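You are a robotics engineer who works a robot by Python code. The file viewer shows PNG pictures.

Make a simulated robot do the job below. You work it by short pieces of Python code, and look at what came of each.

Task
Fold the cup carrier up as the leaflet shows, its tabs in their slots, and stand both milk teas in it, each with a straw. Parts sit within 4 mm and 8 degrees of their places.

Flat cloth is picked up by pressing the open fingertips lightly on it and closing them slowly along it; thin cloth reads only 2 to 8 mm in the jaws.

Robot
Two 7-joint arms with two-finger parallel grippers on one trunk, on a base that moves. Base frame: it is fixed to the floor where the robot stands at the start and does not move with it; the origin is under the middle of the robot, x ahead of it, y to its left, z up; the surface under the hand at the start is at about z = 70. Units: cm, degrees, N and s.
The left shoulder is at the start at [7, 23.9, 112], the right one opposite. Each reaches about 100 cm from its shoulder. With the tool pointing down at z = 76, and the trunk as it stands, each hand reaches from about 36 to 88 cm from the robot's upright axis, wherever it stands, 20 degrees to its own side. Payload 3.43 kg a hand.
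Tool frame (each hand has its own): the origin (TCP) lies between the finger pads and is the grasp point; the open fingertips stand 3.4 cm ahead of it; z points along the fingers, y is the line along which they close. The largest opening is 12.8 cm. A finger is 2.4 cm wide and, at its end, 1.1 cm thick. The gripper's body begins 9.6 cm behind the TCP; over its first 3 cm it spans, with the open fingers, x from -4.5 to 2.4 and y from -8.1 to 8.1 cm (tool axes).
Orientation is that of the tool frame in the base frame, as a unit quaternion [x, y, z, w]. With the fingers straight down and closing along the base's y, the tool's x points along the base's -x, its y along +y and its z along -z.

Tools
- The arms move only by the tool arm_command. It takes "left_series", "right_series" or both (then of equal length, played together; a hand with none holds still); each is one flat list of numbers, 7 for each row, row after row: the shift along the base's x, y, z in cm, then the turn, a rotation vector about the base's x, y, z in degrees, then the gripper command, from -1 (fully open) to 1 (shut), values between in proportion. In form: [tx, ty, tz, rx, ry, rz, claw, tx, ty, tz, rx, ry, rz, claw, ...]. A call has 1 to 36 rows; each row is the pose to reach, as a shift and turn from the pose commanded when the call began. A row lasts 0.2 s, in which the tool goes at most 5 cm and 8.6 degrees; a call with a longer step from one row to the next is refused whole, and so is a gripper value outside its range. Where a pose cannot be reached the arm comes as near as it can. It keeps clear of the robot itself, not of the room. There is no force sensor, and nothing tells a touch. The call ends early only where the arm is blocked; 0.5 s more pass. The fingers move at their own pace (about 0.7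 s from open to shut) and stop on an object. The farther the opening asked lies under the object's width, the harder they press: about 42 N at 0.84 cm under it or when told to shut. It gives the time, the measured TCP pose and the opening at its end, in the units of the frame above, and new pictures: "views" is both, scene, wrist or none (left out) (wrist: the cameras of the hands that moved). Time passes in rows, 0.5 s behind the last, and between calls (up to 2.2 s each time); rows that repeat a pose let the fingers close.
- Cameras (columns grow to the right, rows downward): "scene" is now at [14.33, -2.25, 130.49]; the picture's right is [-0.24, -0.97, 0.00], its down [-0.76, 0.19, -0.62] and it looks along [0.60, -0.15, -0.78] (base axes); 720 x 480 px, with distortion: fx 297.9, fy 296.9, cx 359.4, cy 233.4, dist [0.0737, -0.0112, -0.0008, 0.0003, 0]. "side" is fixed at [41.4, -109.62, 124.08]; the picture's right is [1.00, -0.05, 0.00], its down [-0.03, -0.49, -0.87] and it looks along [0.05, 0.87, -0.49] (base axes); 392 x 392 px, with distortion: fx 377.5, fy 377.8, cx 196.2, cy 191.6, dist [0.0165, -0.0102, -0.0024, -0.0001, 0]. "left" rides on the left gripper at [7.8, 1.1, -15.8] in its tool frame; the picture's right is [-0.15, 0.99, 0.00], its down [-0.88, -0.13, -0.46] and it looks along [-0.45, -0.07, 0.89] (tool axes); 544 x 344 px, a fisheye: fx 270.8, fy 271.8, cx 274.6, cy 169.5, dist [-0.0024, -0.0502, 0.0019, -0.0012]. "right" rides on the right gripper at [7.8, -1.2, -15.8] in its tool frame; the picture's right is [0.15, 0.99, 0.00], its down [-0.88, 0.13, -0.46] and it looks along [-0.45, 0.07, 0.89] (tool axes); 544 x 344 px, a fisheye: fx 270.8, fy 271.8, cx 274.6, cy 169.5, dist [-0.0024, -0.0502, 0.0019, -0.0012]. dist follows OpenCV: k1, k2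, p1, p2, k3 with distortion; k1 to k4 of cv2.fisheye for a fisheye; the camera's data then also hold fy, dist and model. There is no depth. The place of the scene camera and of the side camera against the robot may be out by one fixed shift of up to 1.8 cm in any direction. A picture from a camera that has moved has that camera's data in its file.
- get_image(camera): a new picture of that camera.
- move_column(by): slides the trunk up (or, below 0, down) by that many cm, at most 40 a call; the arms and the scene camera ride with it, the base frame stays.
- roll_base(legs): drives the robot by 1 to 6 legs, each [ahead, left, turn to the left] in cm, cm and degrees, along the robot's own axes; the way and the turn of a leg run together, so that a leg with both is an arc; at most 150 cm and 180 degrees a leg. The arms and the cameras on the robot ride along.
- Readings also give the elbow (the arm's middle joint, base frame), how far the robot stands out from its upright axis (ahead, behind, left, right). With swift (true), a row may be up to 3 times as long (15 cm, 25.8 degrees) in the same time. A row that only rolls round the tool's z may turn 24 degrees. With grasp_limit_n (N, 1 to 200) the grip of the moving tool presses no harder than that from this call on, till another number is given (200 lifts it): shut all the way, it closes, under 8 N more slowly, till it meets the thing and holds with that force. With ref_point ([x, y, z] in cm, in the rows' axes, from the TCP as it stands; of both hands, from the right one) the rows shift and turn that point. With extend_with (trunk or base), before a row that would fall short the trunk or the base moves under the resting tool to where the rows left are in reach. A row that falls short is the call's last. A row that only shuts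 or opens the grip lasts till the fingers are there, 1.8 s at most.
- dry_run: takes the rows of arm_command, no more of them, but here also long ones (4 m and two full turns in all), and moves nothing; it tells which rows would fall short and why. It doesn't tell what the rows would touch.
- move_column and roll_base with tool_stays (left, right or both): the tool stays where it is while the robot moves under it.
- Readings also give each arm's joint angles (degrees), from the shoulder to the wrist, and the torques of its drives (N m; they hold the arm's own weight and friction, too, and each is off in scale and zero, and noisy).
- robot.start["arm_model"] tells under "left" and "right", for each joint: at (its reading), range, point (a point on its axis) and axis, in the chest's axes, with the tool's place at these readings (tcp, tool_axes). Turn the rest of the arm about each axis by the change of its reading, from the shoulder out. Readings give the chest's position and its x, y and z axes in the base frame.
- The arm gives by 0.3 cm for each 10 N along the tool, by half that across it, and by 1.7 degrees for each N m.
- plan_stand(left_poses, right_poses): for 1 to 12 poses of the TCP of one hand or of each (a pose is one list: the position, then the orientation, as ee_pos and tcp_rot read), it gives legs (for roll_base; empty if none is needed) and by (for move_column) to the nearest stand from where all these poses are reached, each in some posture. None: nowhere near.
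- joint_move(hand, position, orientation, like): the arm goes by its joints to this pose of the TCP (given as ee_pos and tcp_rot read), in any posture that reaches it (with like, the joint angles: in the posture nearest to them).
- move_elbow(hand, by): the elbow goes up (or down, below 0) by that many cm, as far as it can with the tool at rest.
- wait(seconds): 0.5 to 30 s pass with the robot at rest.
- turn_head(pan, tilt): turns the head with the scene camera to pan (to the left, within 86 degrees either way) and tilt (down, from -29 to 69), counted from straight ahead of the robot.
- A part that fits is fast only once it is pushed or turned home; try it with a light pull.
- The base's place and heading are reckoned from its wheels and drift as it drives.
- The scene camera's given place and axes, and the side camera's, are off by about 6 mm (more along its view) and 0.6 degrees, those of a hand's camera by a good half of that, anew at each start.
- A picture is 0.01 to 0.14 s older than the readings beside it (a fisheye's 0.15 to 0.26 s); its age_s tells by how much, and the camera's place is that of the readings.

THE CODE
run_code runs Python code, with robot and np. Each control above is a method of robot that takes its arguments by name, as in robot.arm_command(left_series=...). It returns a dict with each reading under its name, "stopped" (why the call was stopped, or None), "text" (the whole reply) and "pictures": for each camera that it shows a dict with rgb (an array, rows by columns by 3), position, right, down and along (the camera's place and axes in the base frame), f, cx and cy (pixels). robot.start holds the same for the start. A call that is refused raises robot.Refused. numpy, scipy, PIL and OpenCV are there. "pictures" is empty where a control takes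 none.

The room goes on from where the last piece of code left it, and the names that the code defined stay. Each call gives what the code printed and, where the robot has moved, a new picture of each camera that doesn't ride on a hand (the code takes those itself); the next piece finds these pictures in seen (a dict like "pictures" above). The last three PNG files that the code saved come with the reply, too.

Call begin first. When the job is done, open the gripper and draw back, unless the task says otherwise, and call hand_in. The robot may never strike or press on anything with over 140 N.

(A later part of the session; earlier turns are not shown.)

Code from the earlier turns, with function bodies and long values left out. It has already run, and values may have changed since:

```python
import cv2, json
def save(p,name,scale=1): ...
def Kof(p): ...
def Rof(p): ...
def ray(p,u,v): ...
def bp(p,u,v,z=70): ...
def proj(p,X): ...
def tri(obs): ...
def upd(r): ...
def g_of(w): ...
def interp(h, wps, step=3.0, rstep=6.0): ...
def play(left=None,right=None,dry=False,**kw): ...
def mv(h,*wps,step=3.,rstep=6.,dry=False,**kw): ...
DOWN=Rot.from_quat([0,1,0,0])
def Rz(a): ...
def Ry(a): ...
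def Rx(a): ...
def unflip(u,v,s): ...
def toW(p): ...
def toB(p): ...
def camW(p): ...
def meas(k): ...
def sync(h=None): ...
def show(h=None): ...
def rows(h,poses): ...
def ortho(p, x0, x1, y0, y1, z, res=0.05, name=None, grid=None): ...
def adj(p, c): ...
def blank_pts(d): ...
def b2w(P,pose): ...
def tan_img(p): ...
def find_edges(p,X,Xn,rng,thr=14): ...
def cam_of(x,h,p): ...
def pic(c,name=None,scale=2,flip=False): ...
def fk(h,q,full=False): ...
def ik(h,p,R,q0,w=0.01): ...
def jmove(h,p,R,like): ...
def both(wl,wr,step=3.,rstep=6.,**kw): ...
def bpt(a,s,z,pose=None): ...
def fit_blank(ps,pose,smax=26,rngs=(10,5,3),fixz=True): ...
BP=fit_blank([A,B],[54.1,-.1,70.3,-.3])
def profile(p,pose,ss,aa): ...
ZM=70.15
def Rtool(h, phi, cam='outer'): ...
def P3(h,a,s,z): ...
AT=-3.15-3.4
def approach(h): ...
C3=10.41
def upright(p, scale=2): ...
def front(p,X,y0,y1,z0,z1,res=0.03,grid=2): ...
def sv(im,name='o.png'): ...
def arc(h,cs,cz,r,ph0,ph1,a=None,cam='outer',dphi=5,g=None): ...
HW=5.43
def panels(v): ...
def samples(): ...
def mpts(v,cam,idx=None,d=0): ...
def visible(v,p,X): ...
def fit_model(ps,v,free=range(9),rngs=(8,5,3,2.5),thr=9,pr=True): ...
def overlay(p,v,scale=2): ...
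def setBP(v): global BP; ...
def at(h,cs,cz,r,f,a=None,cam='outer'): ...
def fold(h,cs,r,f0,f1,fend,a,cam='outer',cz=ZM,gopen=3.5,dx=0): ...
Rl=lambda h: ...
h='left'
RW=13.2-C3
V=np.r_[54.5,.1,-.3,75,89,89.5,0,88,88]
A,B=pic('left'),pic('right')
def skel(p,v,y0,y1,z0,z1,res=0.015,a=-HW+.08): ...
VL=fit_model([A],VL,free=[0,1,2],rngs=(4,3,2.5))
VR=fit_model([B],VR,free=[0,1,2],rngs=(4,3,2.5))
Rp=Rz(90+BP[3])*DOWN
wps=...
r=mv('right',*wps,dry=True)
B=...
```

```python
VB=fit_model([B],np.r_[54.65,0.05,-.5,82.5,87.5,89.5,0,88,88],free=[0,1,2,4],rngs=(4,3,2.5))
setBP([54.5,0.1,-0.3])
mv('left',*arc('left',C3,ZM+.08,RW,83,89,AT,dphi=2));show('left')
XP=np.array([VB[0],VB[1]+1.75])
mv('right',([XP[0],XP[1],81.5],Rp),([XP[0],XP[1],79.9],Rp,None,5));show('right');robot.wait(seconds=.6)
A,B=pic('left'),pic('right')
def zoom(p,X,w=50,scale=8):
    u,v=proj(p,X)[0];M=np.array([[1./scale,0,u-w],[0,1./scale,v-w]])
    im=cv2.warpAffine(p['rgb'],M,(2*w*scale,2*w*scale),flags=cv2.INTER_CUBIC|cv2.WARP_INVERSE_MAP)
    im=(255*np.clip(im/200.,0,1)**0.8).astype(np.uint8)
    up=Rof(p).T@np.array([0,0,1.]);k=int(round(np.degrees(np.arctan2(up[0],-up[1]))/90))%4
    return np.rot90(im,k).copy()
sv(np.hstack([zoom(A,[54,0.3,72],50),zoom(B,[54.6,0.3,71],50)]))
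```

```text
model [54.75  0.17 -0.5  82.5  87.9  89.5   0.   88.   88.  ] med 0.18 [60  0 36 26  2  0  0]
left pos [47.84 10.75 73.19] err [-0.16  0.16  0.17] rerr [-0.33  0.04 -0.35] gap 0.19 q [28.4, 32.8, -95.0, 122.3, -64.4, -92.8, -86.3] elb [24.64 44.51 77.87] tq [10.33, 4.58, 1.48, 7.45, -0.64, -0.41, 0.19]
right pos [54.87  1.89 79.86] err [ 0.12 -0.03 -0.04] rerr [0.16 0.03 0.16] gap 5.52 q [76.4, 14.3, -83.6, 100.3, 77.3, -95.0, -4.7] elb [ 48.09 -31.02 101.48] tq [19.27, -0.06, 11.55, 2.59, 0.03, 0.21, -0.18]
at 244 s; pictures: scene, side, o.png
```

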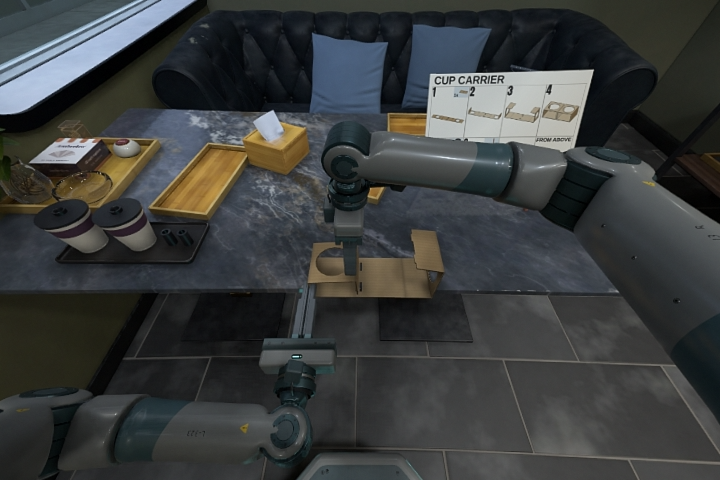

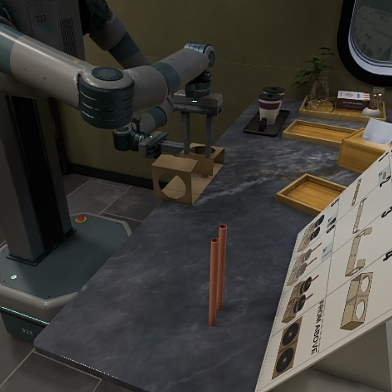

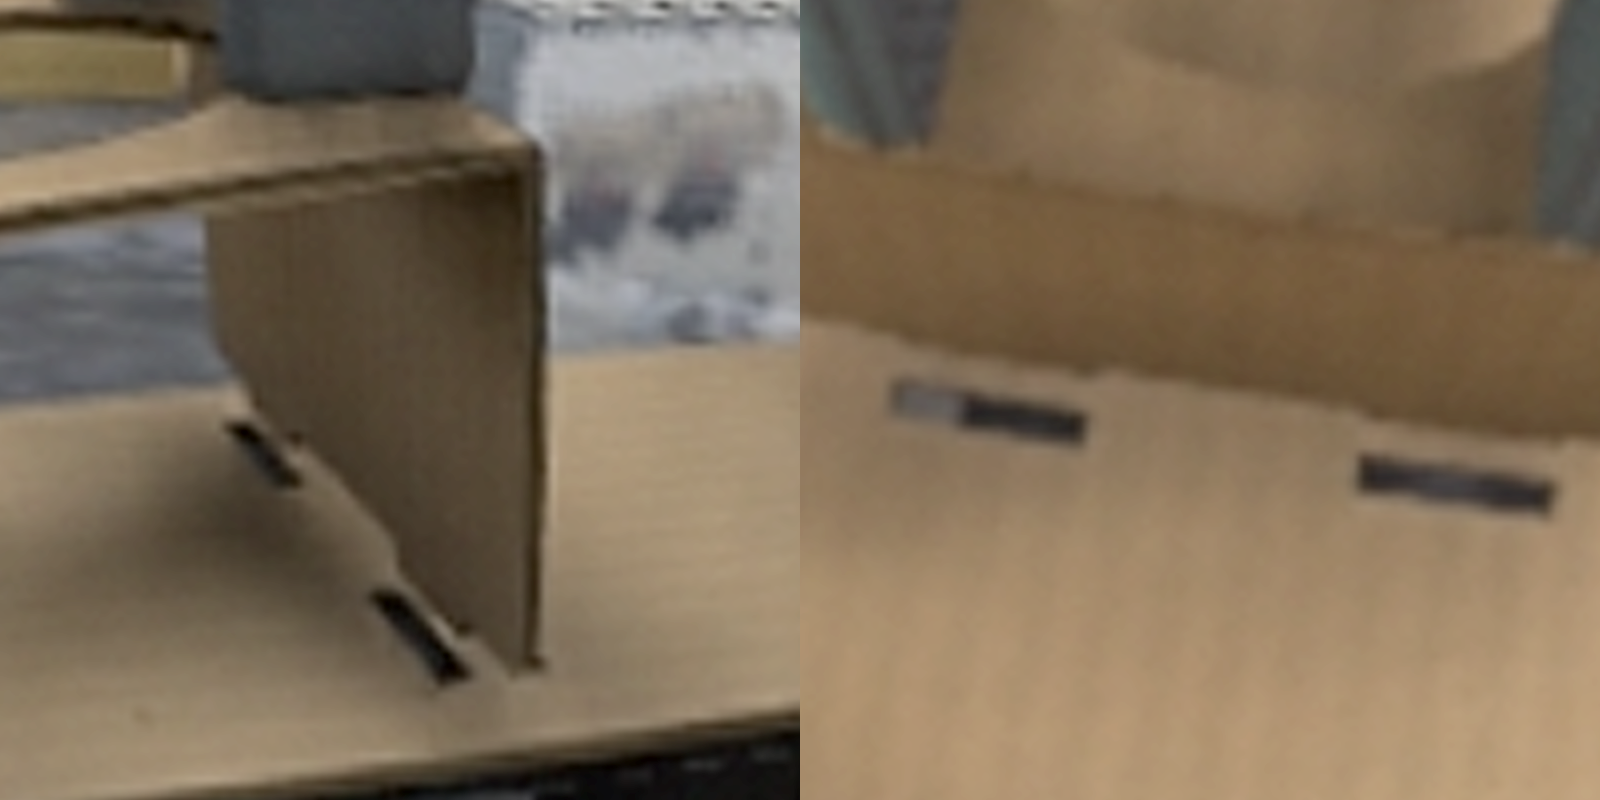

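```python
def look2():
    global A,B
    robot.wait(seconds=.6);A,B=pic('left'),pic('right')
    sv(np.hstack([zoom(A,[54,0.3,72],50),zoom(B,[54.6,0.3,71],50)]))
mv('right',([XP[0],XP[1],79.5],Rp,None,4));show('right');look2()
```

```text
right pos [54.93  2.01 79.49] err [ 0.18  0.09 -0.01] rerr [0.16 0.03 0.16] gap 5.52 q [76.0, 14.3, -83.8, 100.1, 76.9, -94.8, -5.0] elb [ 48.23 -31.05 101.22] tq [19.16, -0.04, 11.82, 2.42, -0.01, 0.18, -0.19]
at 245 s; pictures: scene, side, o.png
```

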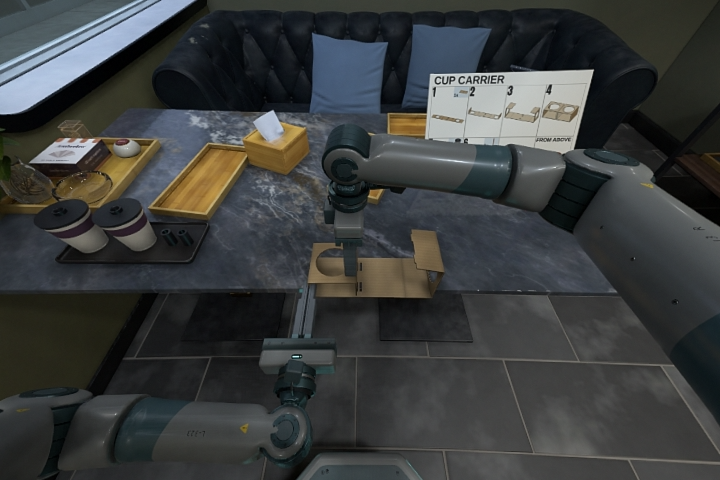

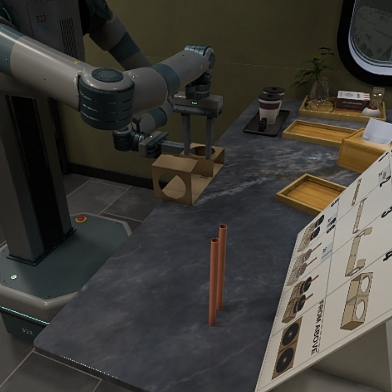

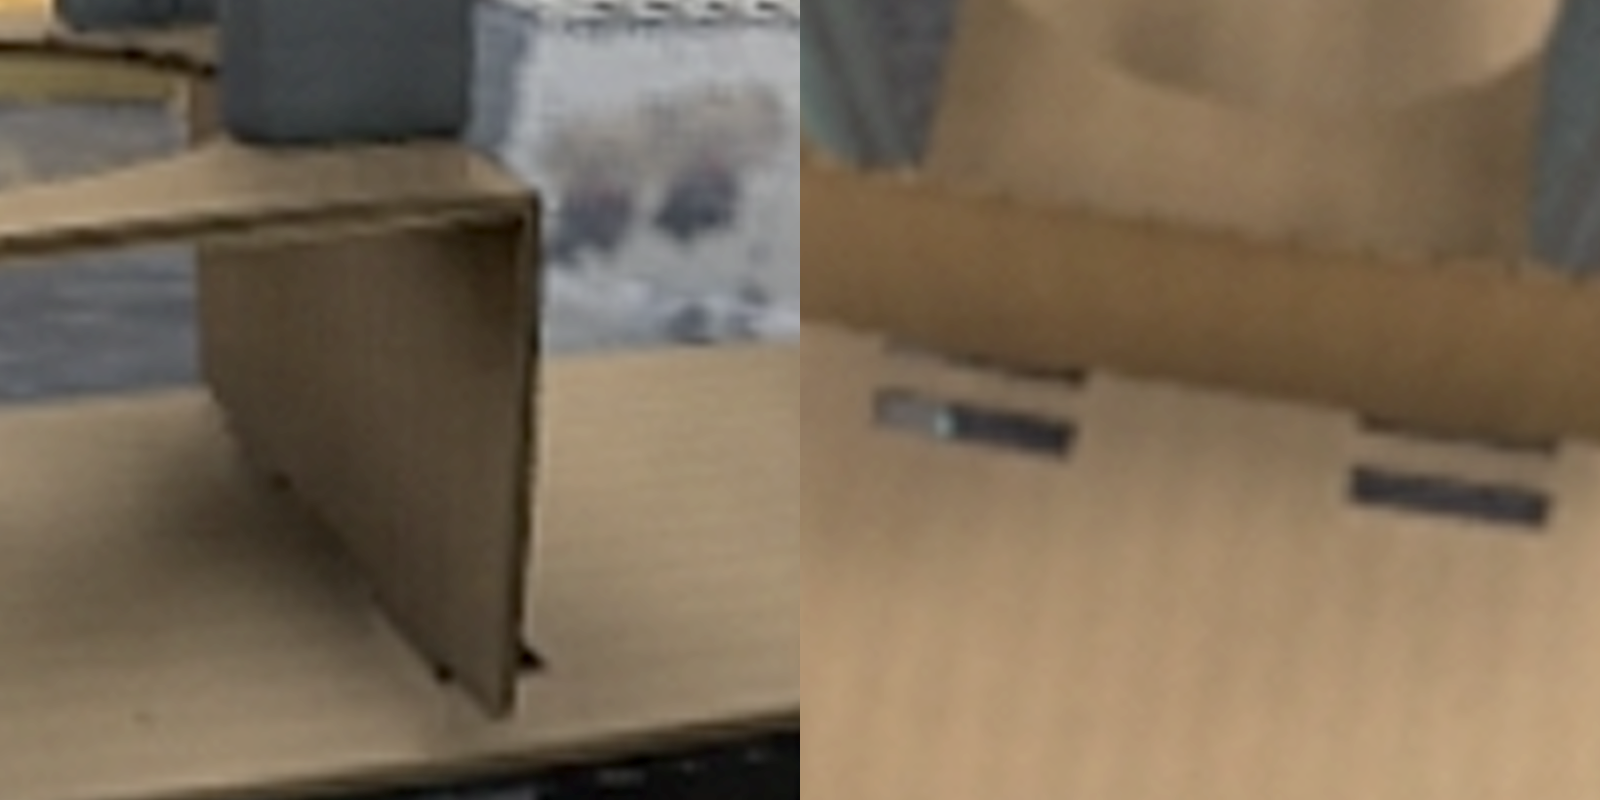

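```python
mv('left',*arc('left',C3,ZM+.08,RW,89,89.8,AT,dphi=.4))
for z in(79.3,79.15,79.0):
    mv('right',([XP[0],XP[1]-.05,z],Rp,None,3));show('right')
show('left');look2()
```

```text
right pos [54.92  1.94 79.27] err [ 0.17  0.06 -0.03] rerr [ 0.03 -0.16  0.16] gap 5.53 q [76.0, 14.4, -83.9, 100.1, 76.8, -94.7, -5.0] elb [ 48.06 -31.44 101.14] tq [18.95, -1.02, 10.57, 2.4, 0.44, 0.25, -0.11]
right pos [54.65  1.87 79.26] err [-0.1  -0.    0.11] rerr [-0.06 -0.1   0.16] gap 5.53 q [75.9, 14.3, -84.0, 100.2, 76.7, -94.8, -4.8] elb [ 48.06 -31.44 101.14] tq [17.13, -0.9, 9.99, 2.98, 0.83, 0.59, -0.08]
right pos [54.64  1.87 79.22] err [-0.11 -0.    0.22] rerr [0. 0. 0.] gap 5.53 q [75.9, 14.4, -84.0, 100.1, 76.7, -94.7, -4.9] elb [ 48.28 -31.28 101.  ] tq [17.13, -0.57, 9.86, 2.36, 0.32, 0.82, -0.19]
left pos [47.83 10.72 73.18] err [-0.17  0.17  0.16] rerr [ 0.28  0.02 -0.12] gap 0.19 q [28.5, 32.6, -95.1, 122.1, -64.3, -93.1, -87.7] elb [24.68 44.77 77.75] tq [10.93, 3.09, 2.19, 7.37, -0.83, -0.2, 0.46]
at 249 s; pictures: scene, side, o.png
```

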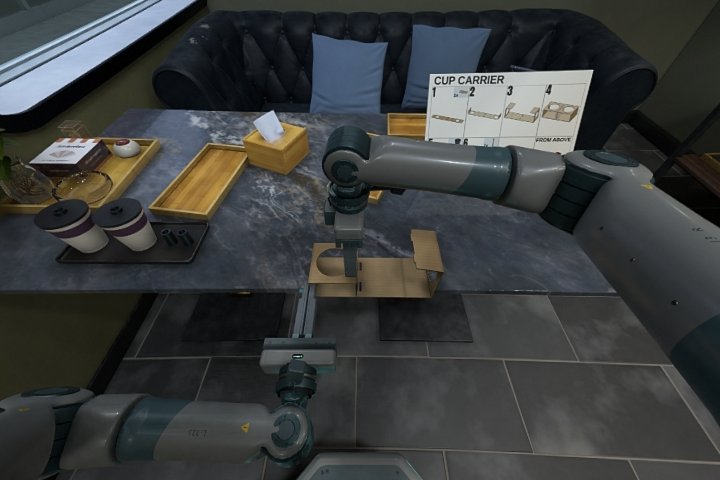

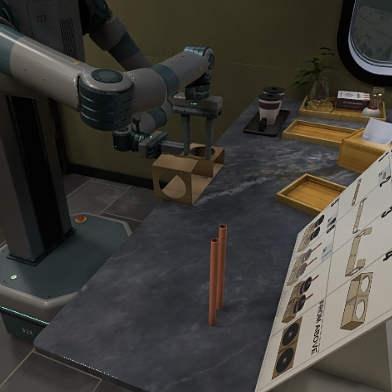

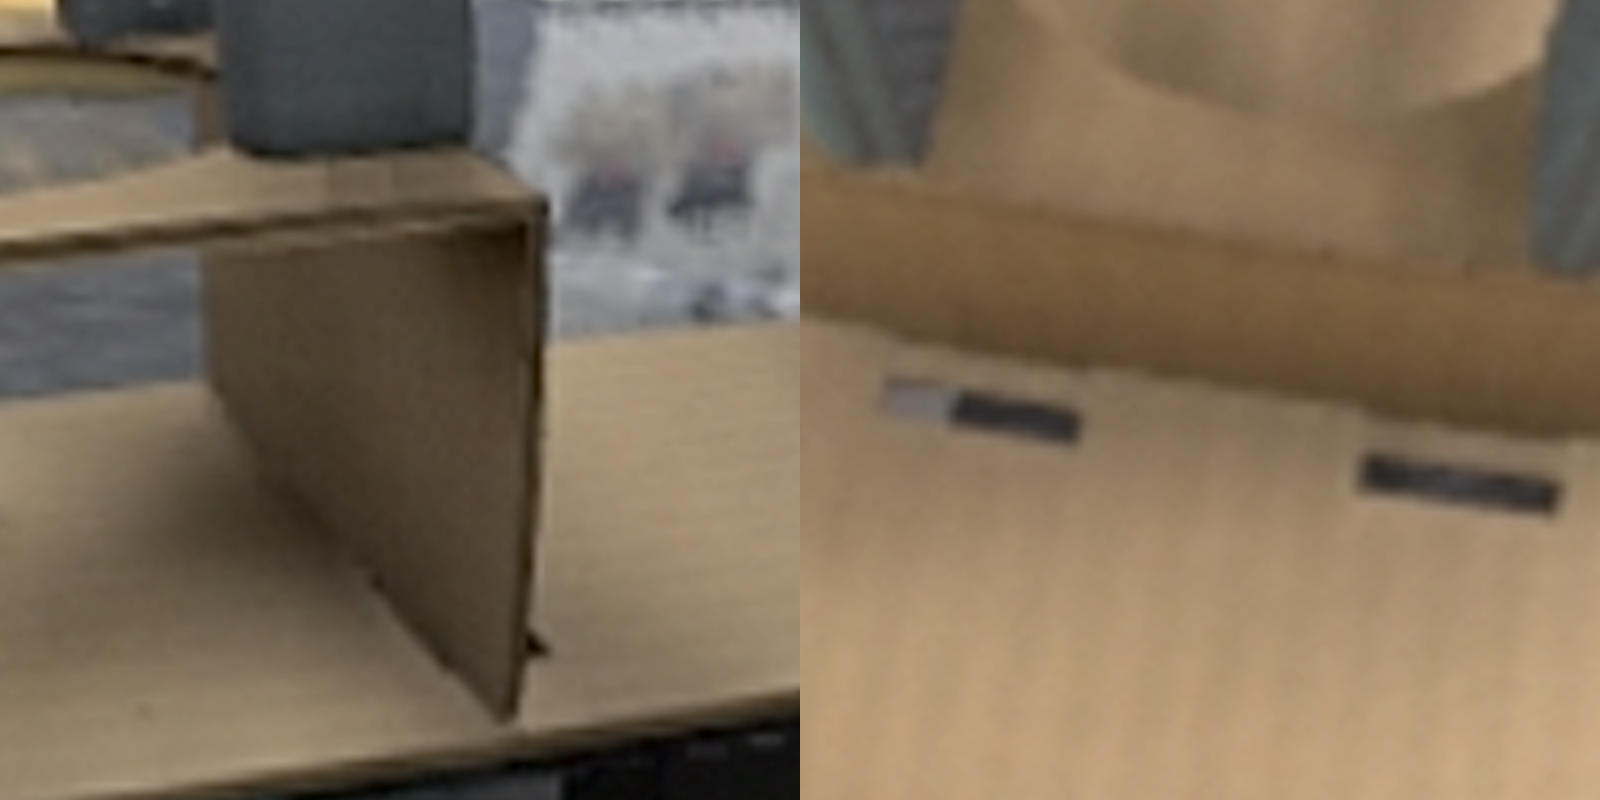

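```python
mv('right',([XP[0],XP[1]-.05,78.85],Rp,None,3));show('right')
mv('right',([XP[0],XP[1]-.05,80.6],Rp,None,6));show('right');look2()
VL=fit_model([A],np.r_[54.4,.2,-.5,90,90,90,0,88,88],free=[0,1,2],rngs=(4,3,2.5));sv(skel(A,VL,-4,13,69,79),'o2.png')
```

```text
right pos [54.74  1.88 79.17] err [-0.01  0.    0.32] rerr [ 0.1  -0.06  0.16] gap 5.53 q [75.8, 14.4, -84.0, 100.1, 76.6, -94.6, -5.0] elb [ 48.12 -31.26 101.32] tq [16.18, 0.22, 8.62, 2.49, 0.23, 0.32, -0.19]
right pos [54.76  1.93 80.66] err [0.01 0.06 0.06] rerr [ 0.1  -0.06  0.16] gap 5.55 q [76.8, 14.3, -83.1, 100.4, 77.8, -95.6, -4.7] elb [ 48.12 -31.3  101.58] tq [19.89, -0.92, 12.06, 2.29, 0.25, 0.03, -0.13]
model [54.5   0.42  0.   90.   90.   90.    0.   88.   88.  ] med 0.19 [59  0 33  1 15 21  0]
at 252 s; pictures: scene, side, o.png, o2.png
```

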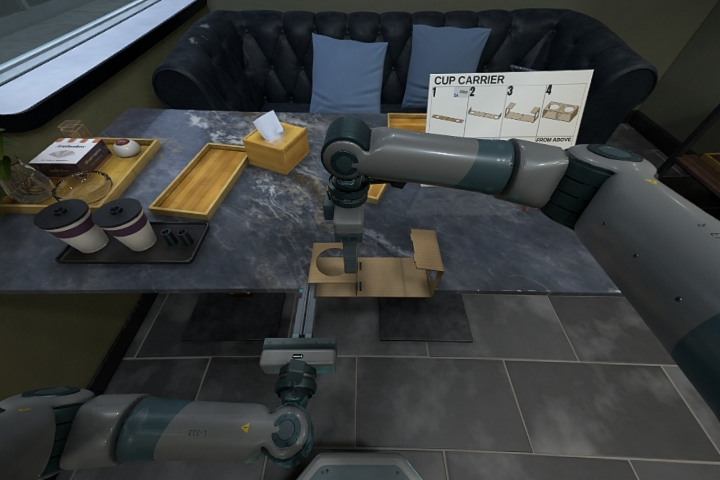

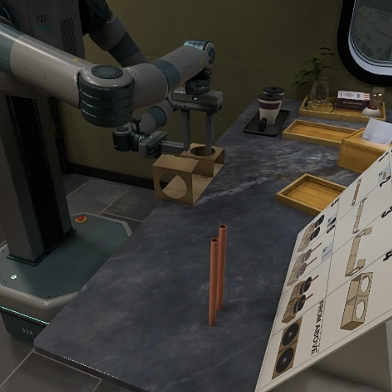

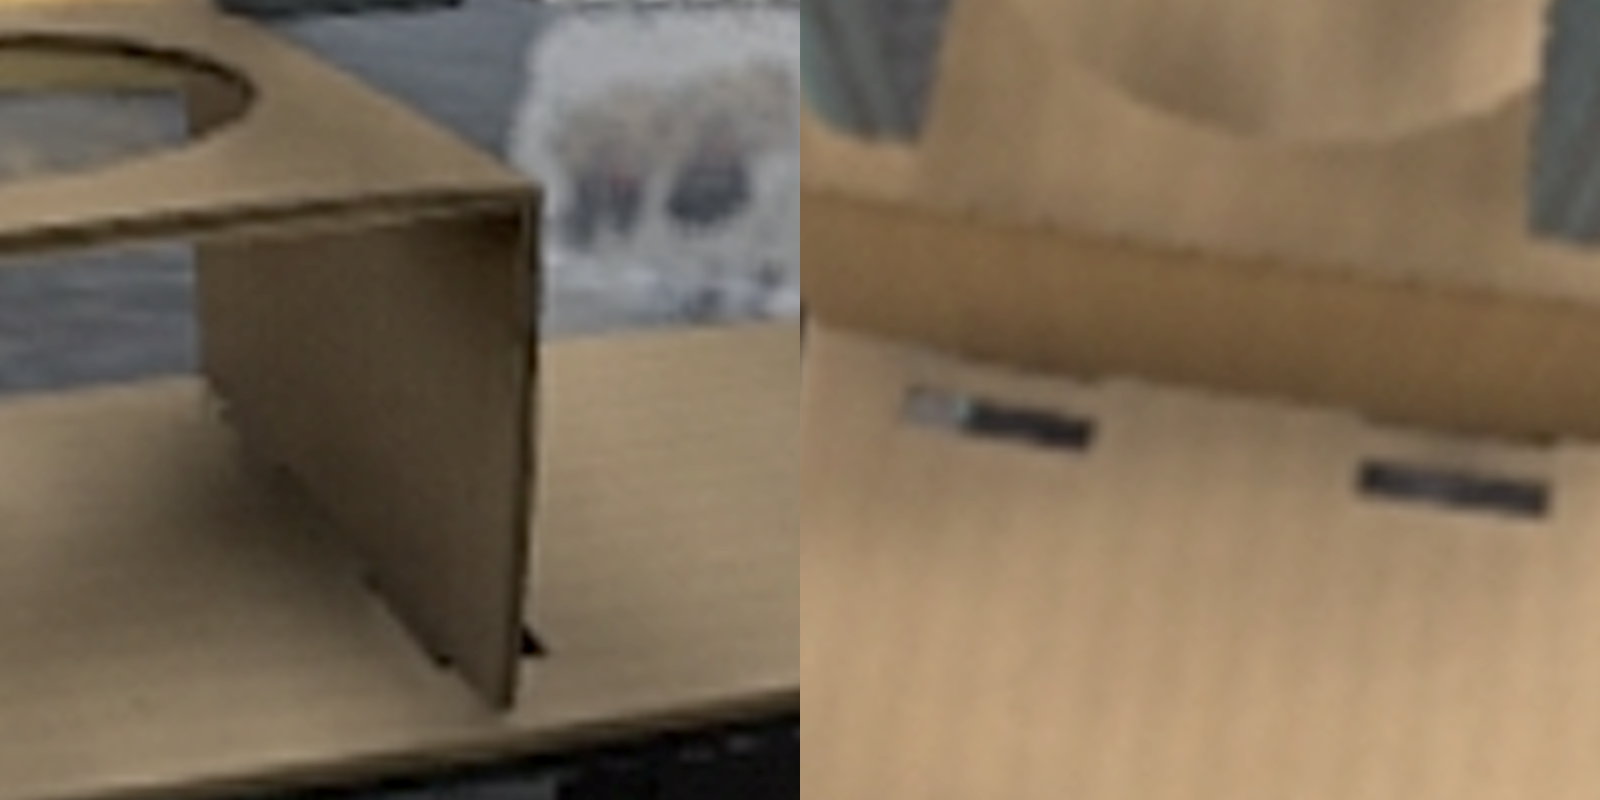

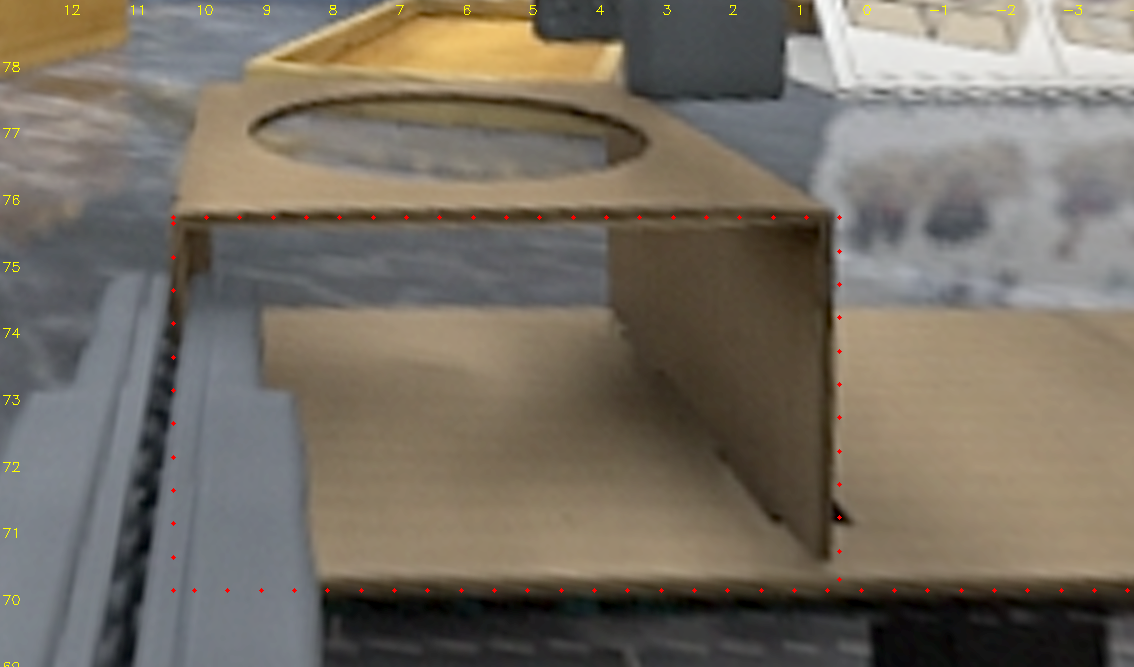

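```python
mv('left',*arc('left',C3,ZM+.08,RW,89.8,85.5,AT,dphi=1));show('left');look2()
VL=fit_model([A],np.r_[54.4,.3,-.3,86,92,88,0,88,88],free=[0,1,2],rngs=(4,3,2.5));VL[3:6]=90;sv(skel(A,VL,-4,13,69,79),'o2.png')
```

```text
left pos [47.9  10.99 73.16] err [-0.11  0.23  0.15] rerr [ 0.11 -0.03  0.03] gap 0.19 q [27.8, 33.0, -94.2, 122.2, -64.6, -92.5, -83.3] elb [24.18 44.8  77.8 ] tq [10.09, 3.64, 2.02, 7.18, -0.68, 0.18, 0.32]
model [54.28  0.52  0.04 86.   92.   88.    0.   88.   88.  ] med 0.34 [64  0 15  7 16 19  0]
at 254 s; pictures: scene, side, o.png, o2.png
```

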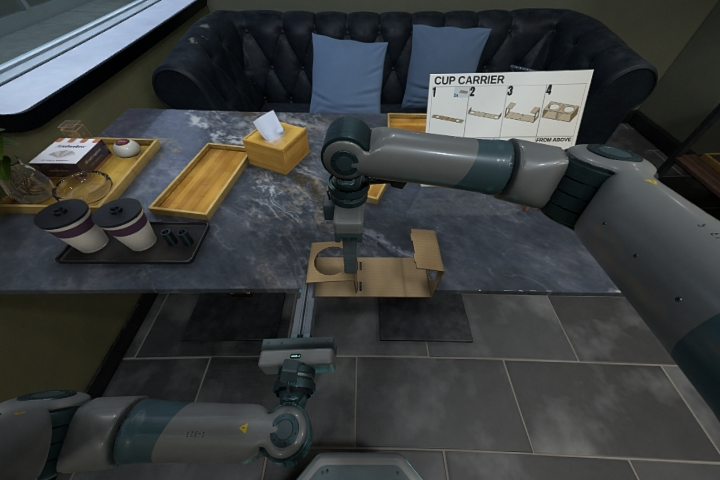

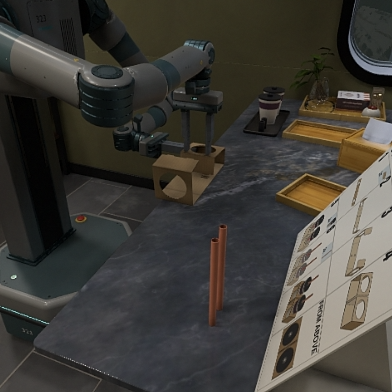

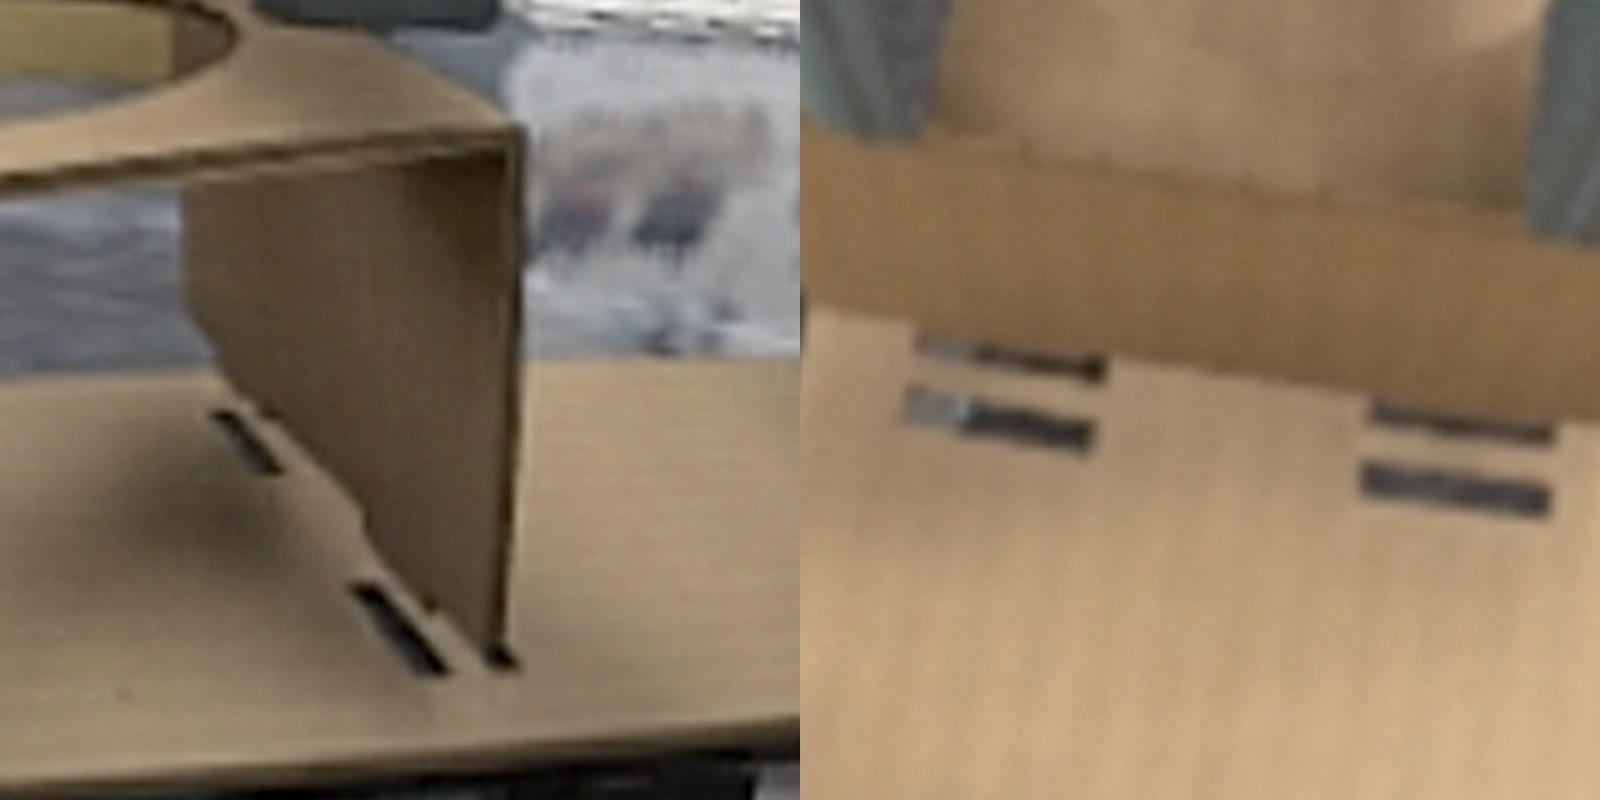

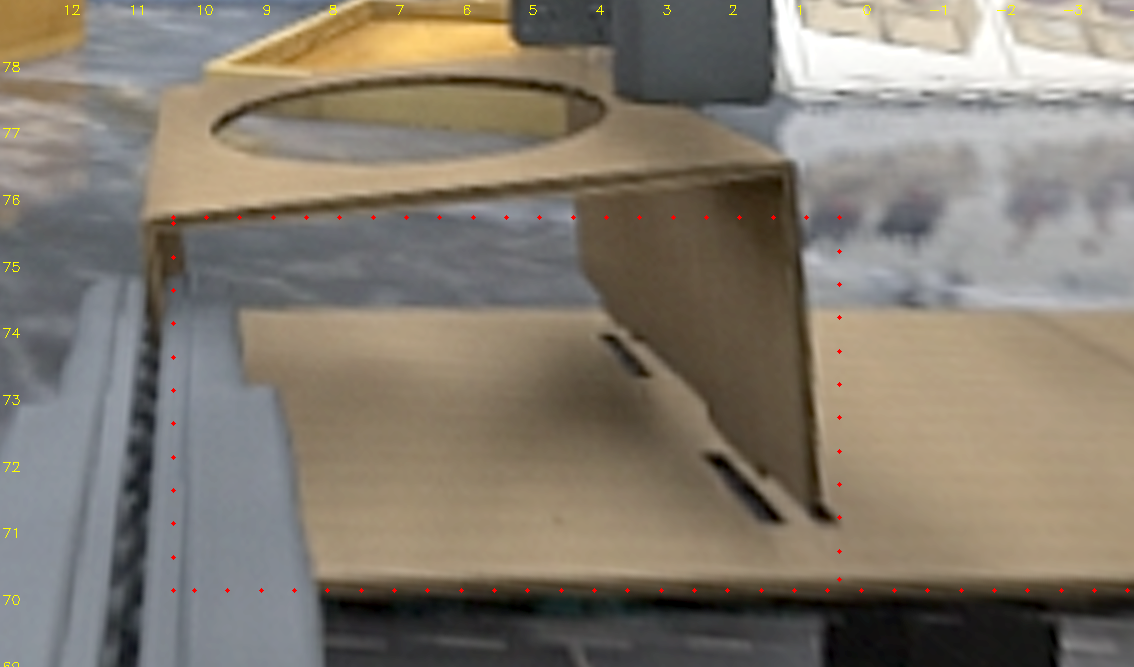

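```python
mv('left',*arc('left',C3,ZM+.08,RW,85.5,89.5,AT,dphi=1));show('left')
mv('right',([XP[0]+.4,XP[1]-.1,79.7],Rp,None,3))
for z in(79.3,79.0,78.75,78.5):
    mv('right',([XP[0]+.4,XP[1]-.1,z],Rp,None,3));show('right')
look2()
VL=fit_model([A],np.r_[54.4,.3,-.3,90,90,90,0,88,88],free=[0,1,2],rngs=(4,3,2.5));i1=skel(A,VL,-4,13,69,78)
sv(np.hstack([zoom(A,[54,0.3,72],50),zoom(B,[54.6,0.3,71],50)]),'o1.png')
mv('right',([XP[0]+.4,XP[1]-.1,80.6],Rp,None,6))
mv('left',*arc('left',C3,ZM+.08,RW,89.5,86.5,AT,dphi=1));look2()
VL=fit_model([A],np.r_[54.4,.3,-.3,87,90,90,0,88,88],free=[0,1,2],rngs=(4,3,2.5));VL[3:6]=90;sv(np.vstack([i1,skel(A,VL,-4,13,69,78)]),'o2.png')
```

```text
left pos [47.79 10.58 73.24] err [-0.22  0.01  0.22] rerr [-0.15 -0.06  0.14] gap 0.19 q [28.1, 32.7, -94.6, 122.0, -64.6, -92.8, -87.0] elb [24.58 44.48 77.44] tq [10.88, 3.34, 2.18, 7.22, -0.58, -0.08, 0.23]
right pos [55.21  1.92 79.38] err [0.06 0.1  0.08] rerr [0. 0. 0.] gap 5.53 q [75.9, 14.2, -83.7, 99.3, 76.8, -94.8, -5.7] elb [ 48.33 -31.37 101.24] tq [19.27, -1.13, 11.04, 2.24, 0.32, 0.39, -0.14]
right pos [55.25  1.92 79.29] err [0.09 0.09 0.29] rerr [-0.06 -0.1   0.  ] gap 5.53 q [75.9, 14.2, -83.8, 99.2, 76.6, -94.7, -5.7] elb [ 48.45 -31.05 101.18] tq [17.29, -1.21, 9.97, 2.2, 0.41, 0.9, -0.17]
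right pos [55.25  1.89 79.25] err [0.09 0.07 0.5 ] rerr [ 0.1  -0.06  0.  ] gap 5.53 q [75.8, 14.3, -83.8, 99.2, 76.5, -94.6, -5.8] elb [ 48.45 -31.05 101.18] tq [15.23, 0.03, 7.34, 2.34, 0.26, 0.49, -0.18]
right pos [55.25  1.89 79.25] err [0.09 0.07 0.75] rerr [ 0.1  -0.06  0.16] gap 5.53 q [75.7, 14.3, -83.7, 99.2, 76.5, -94.6, -5.9] elb [ 48.15 -31.14 100.92] tq [13.5, -1.6, 5.03, 2.17, 0.73, 0.67, -0.08]
model [54.18  0.08  0.43 90.   90.   90.    0.   88.   88.  ] med 0.29 [58  0 12  0 13  8  0]
model [54.43  0.57  0.06 87.   90.   90.    0.   88.   88.  ] med 0.22 [64  0 30  4 16 22  0]
at 263 s; pictures: scene, side, o1.png, o.png, o2.png
```

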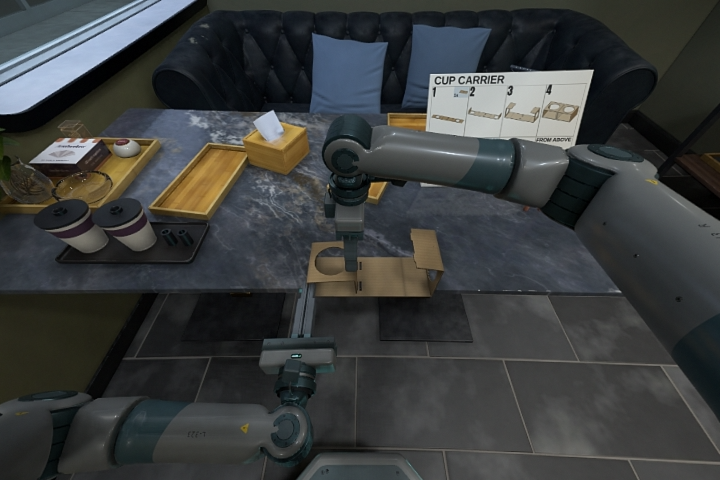

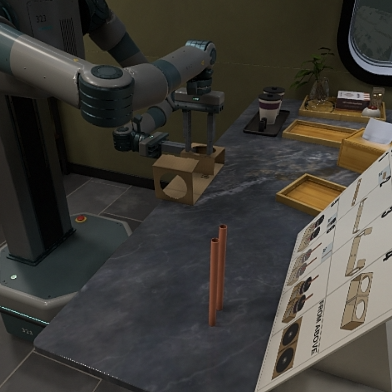

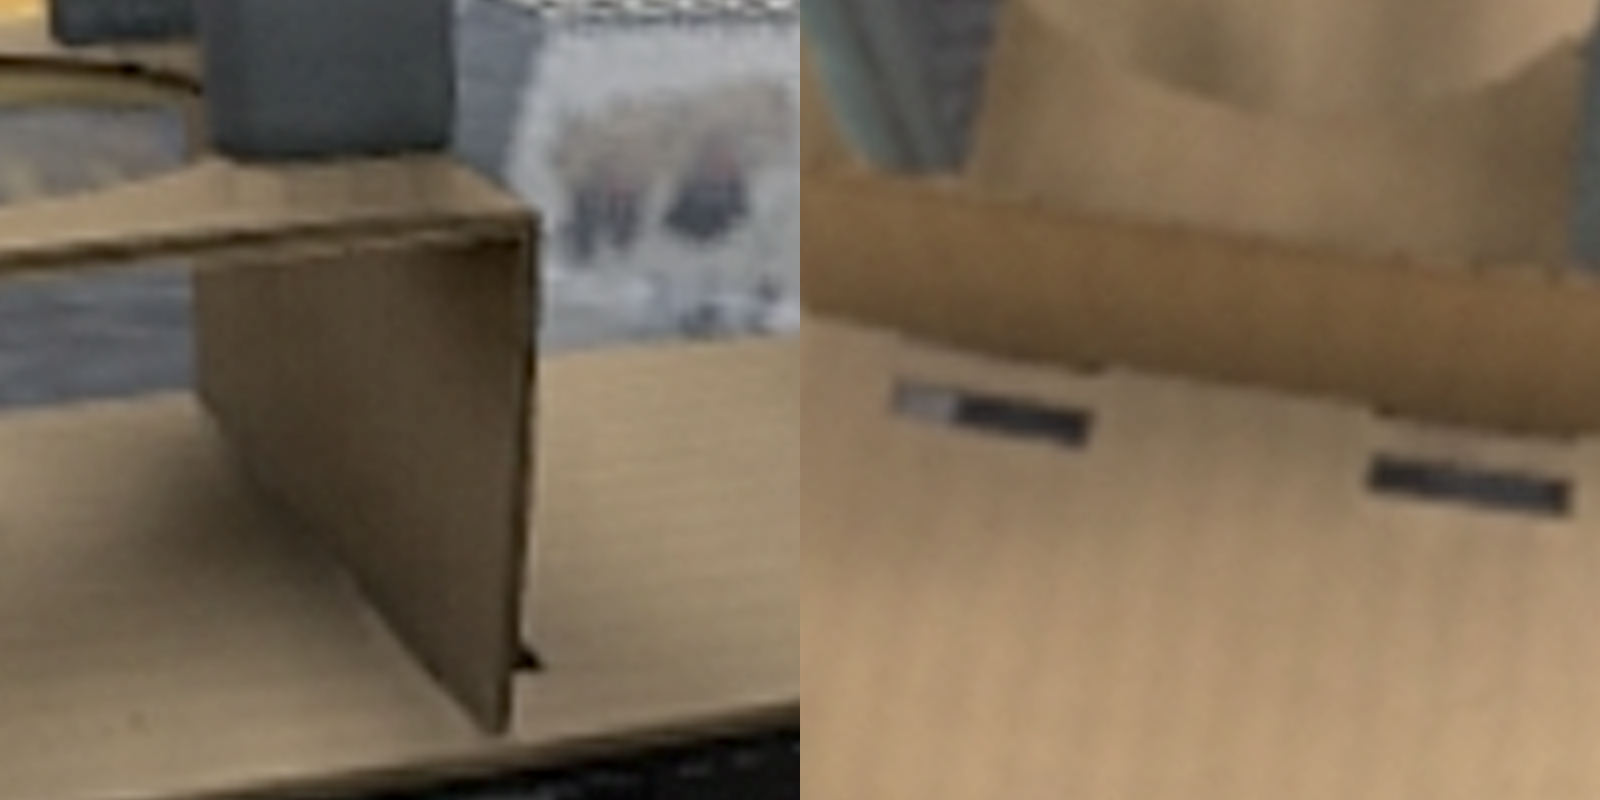

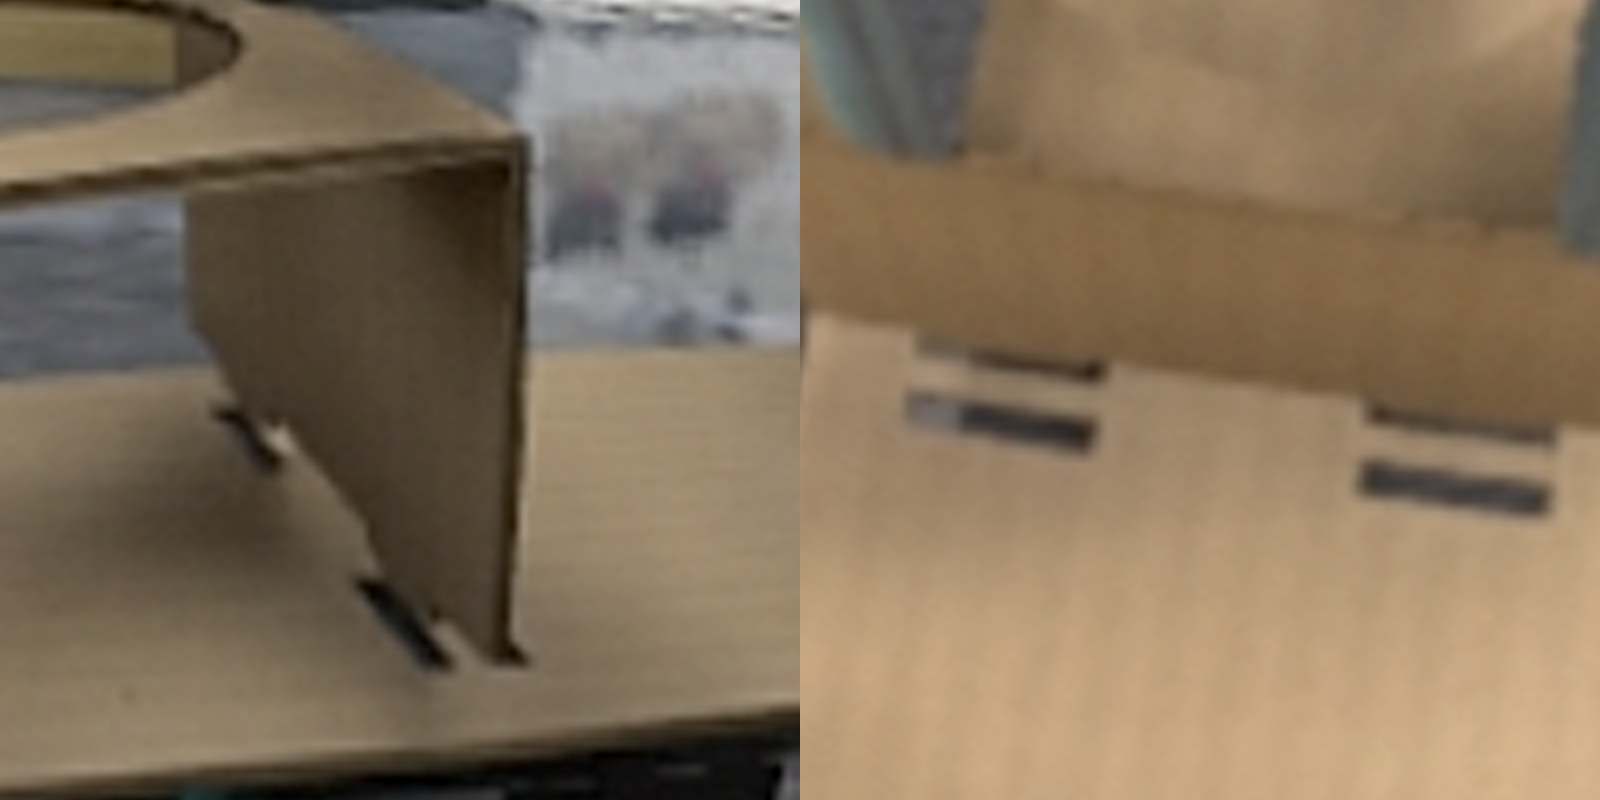

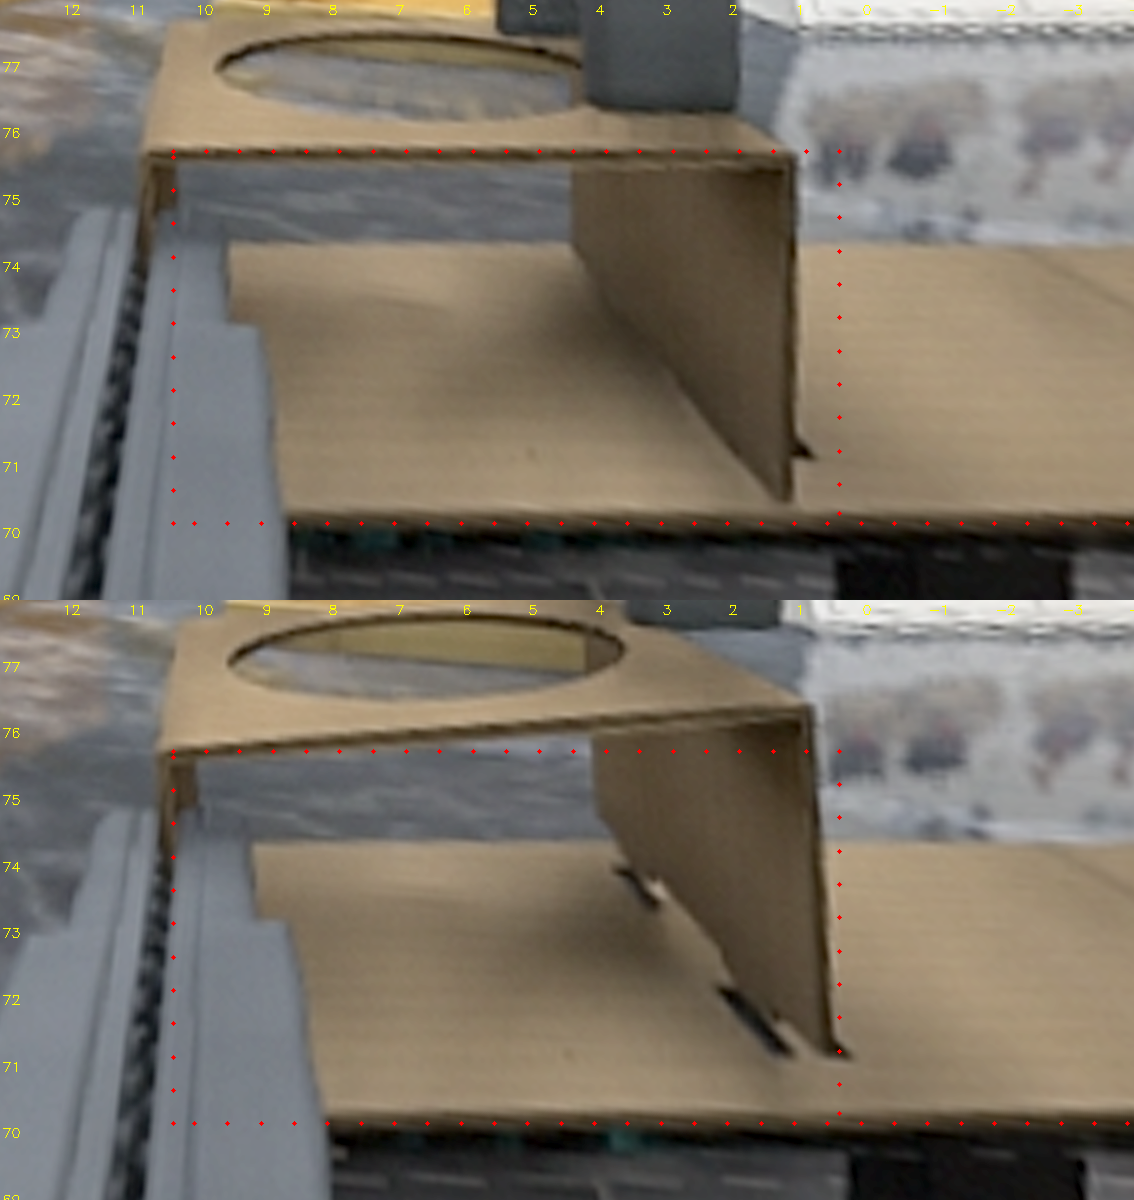

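```python
mv('right',([XP[0],XP[1]-1,84],Rp),([XP[0],-3,88],Rp))
mv('left',*arc('left',C3,ZM+.1,RW,86.5,66,AT,dphi=3),(None,None,g_of(1.2),4),(None,None,g_of(3.0),4));robot.wait(seconds=1)
A,B=pic('left'),pic('right')
V=fit_model([B],np.r_[54.75,.2,-.3,56,90,90,0,88,88],free=[0,1,2],rngs=(5,3,2.5));sv(skel(A,V,-4,18,69,84,0.02))
```

```text
model [55.12  1.2  -0.2  56.   90.   90.    0.   88.   88.  ] med 0.13 [56  0  1  4  0  0 12]
at 269 s; pictures: scene, side, o.png
```

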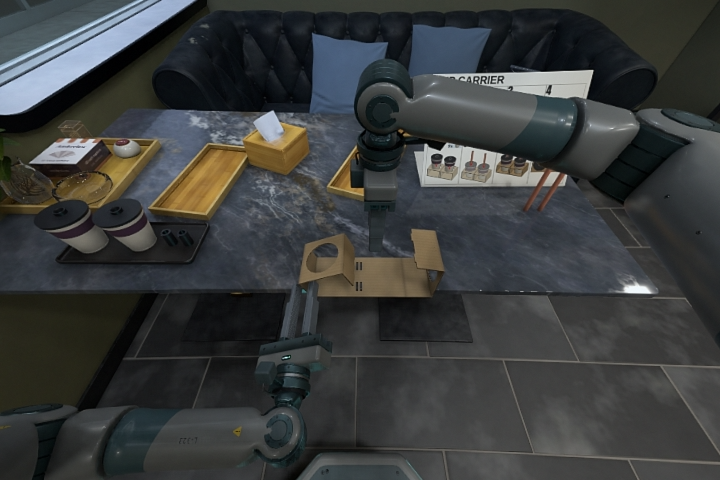

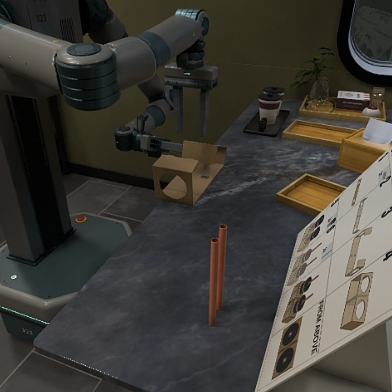

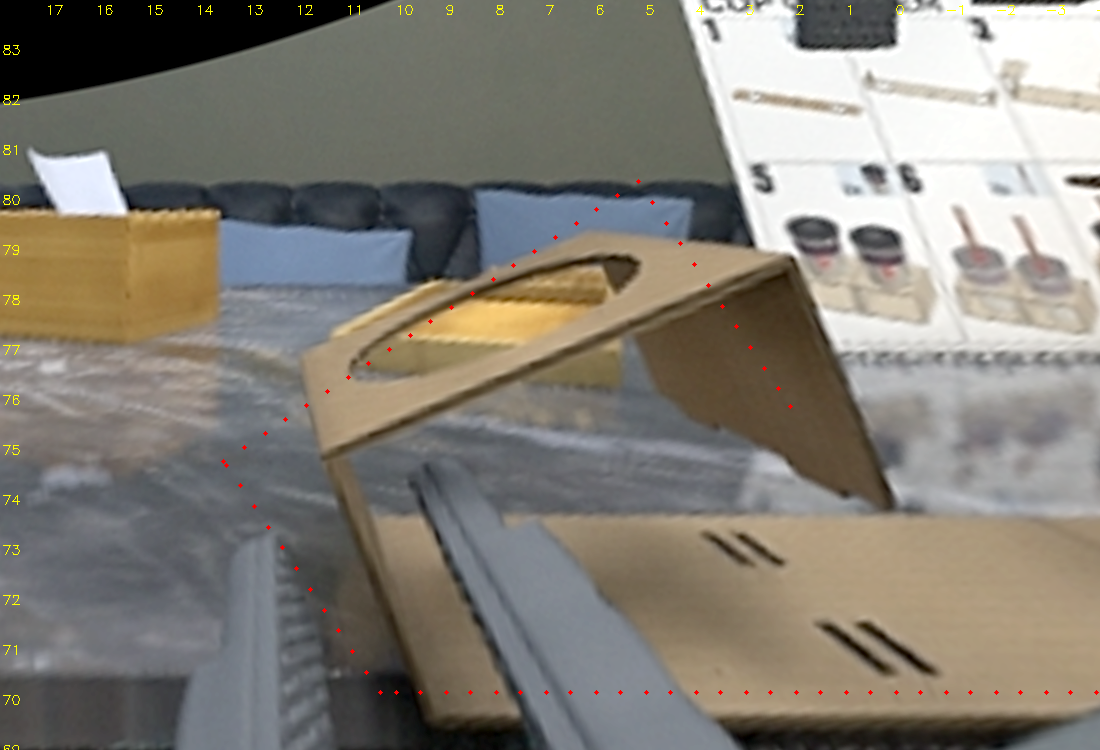

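```python
V=fit_model([B],np.r_[54.75,.2,-.3,67,90,90,0,88,88],free=[0,1,2,3,4],rngs=(8,5,3,2.5))
VL=fit_model([A],V,free=[0,1,2,3,4,5],rngs=(5,3,2.5))
mv('left',(None,None,g_of(1.0),2),(None,None,1.,4),grasp_limit_n=25)
mv('left',*arc('left',C3,ZM+.08,RW,66,91,AT,dphi=3));show('left');robot.wait(seconds=.6)
A=pic('left');VL=fit_model([A],np.r_[54.4,.3,-.3,90,90,90,0,88,88],free=[0,1,2],rngs=(4,3,2.5));i1=skel(A,VL,-4,13,69,78)
mv('left',(None,None,g_of(1.0),4),(None,None,g_of(2.5),4));robot.wait(seconds=1.5)
A=pic('left');sv(np.vstack([i1,skel(A,VL,-4,13,69,80)]))
```

```text
model [55.08 -0.25  0.12 58.53 98.08 90.    0.   88.   88.  ] med 0.26 [50  0 50  5  0  0 19]
model [54.34 -0.05  1.37 62.43 90.88 72.35  0.   88.   88.  ] med 0.34 [16  0 19  0  1 29  0]
left pos [48.02 10.57 73.16] err [0.02 0.07 0.14] rerr [-0.22  0.25  0.14] gap 0.2 q [28.7, 32.3, -95.3, 121.9, -64.0, -93.5, -88.4] elb [24.96 44.22 77.77] tq [11.97, 2.77, 2.81, 8.62, -1.86, -0.19, 0.22]
model [54.64  0.31 -0.45 90.   90.   90.    0.   88.   88.  ] med 0.21 [63  0 15  2 15 24  0]
at 278 s; pictures: scene, side, o.png
```

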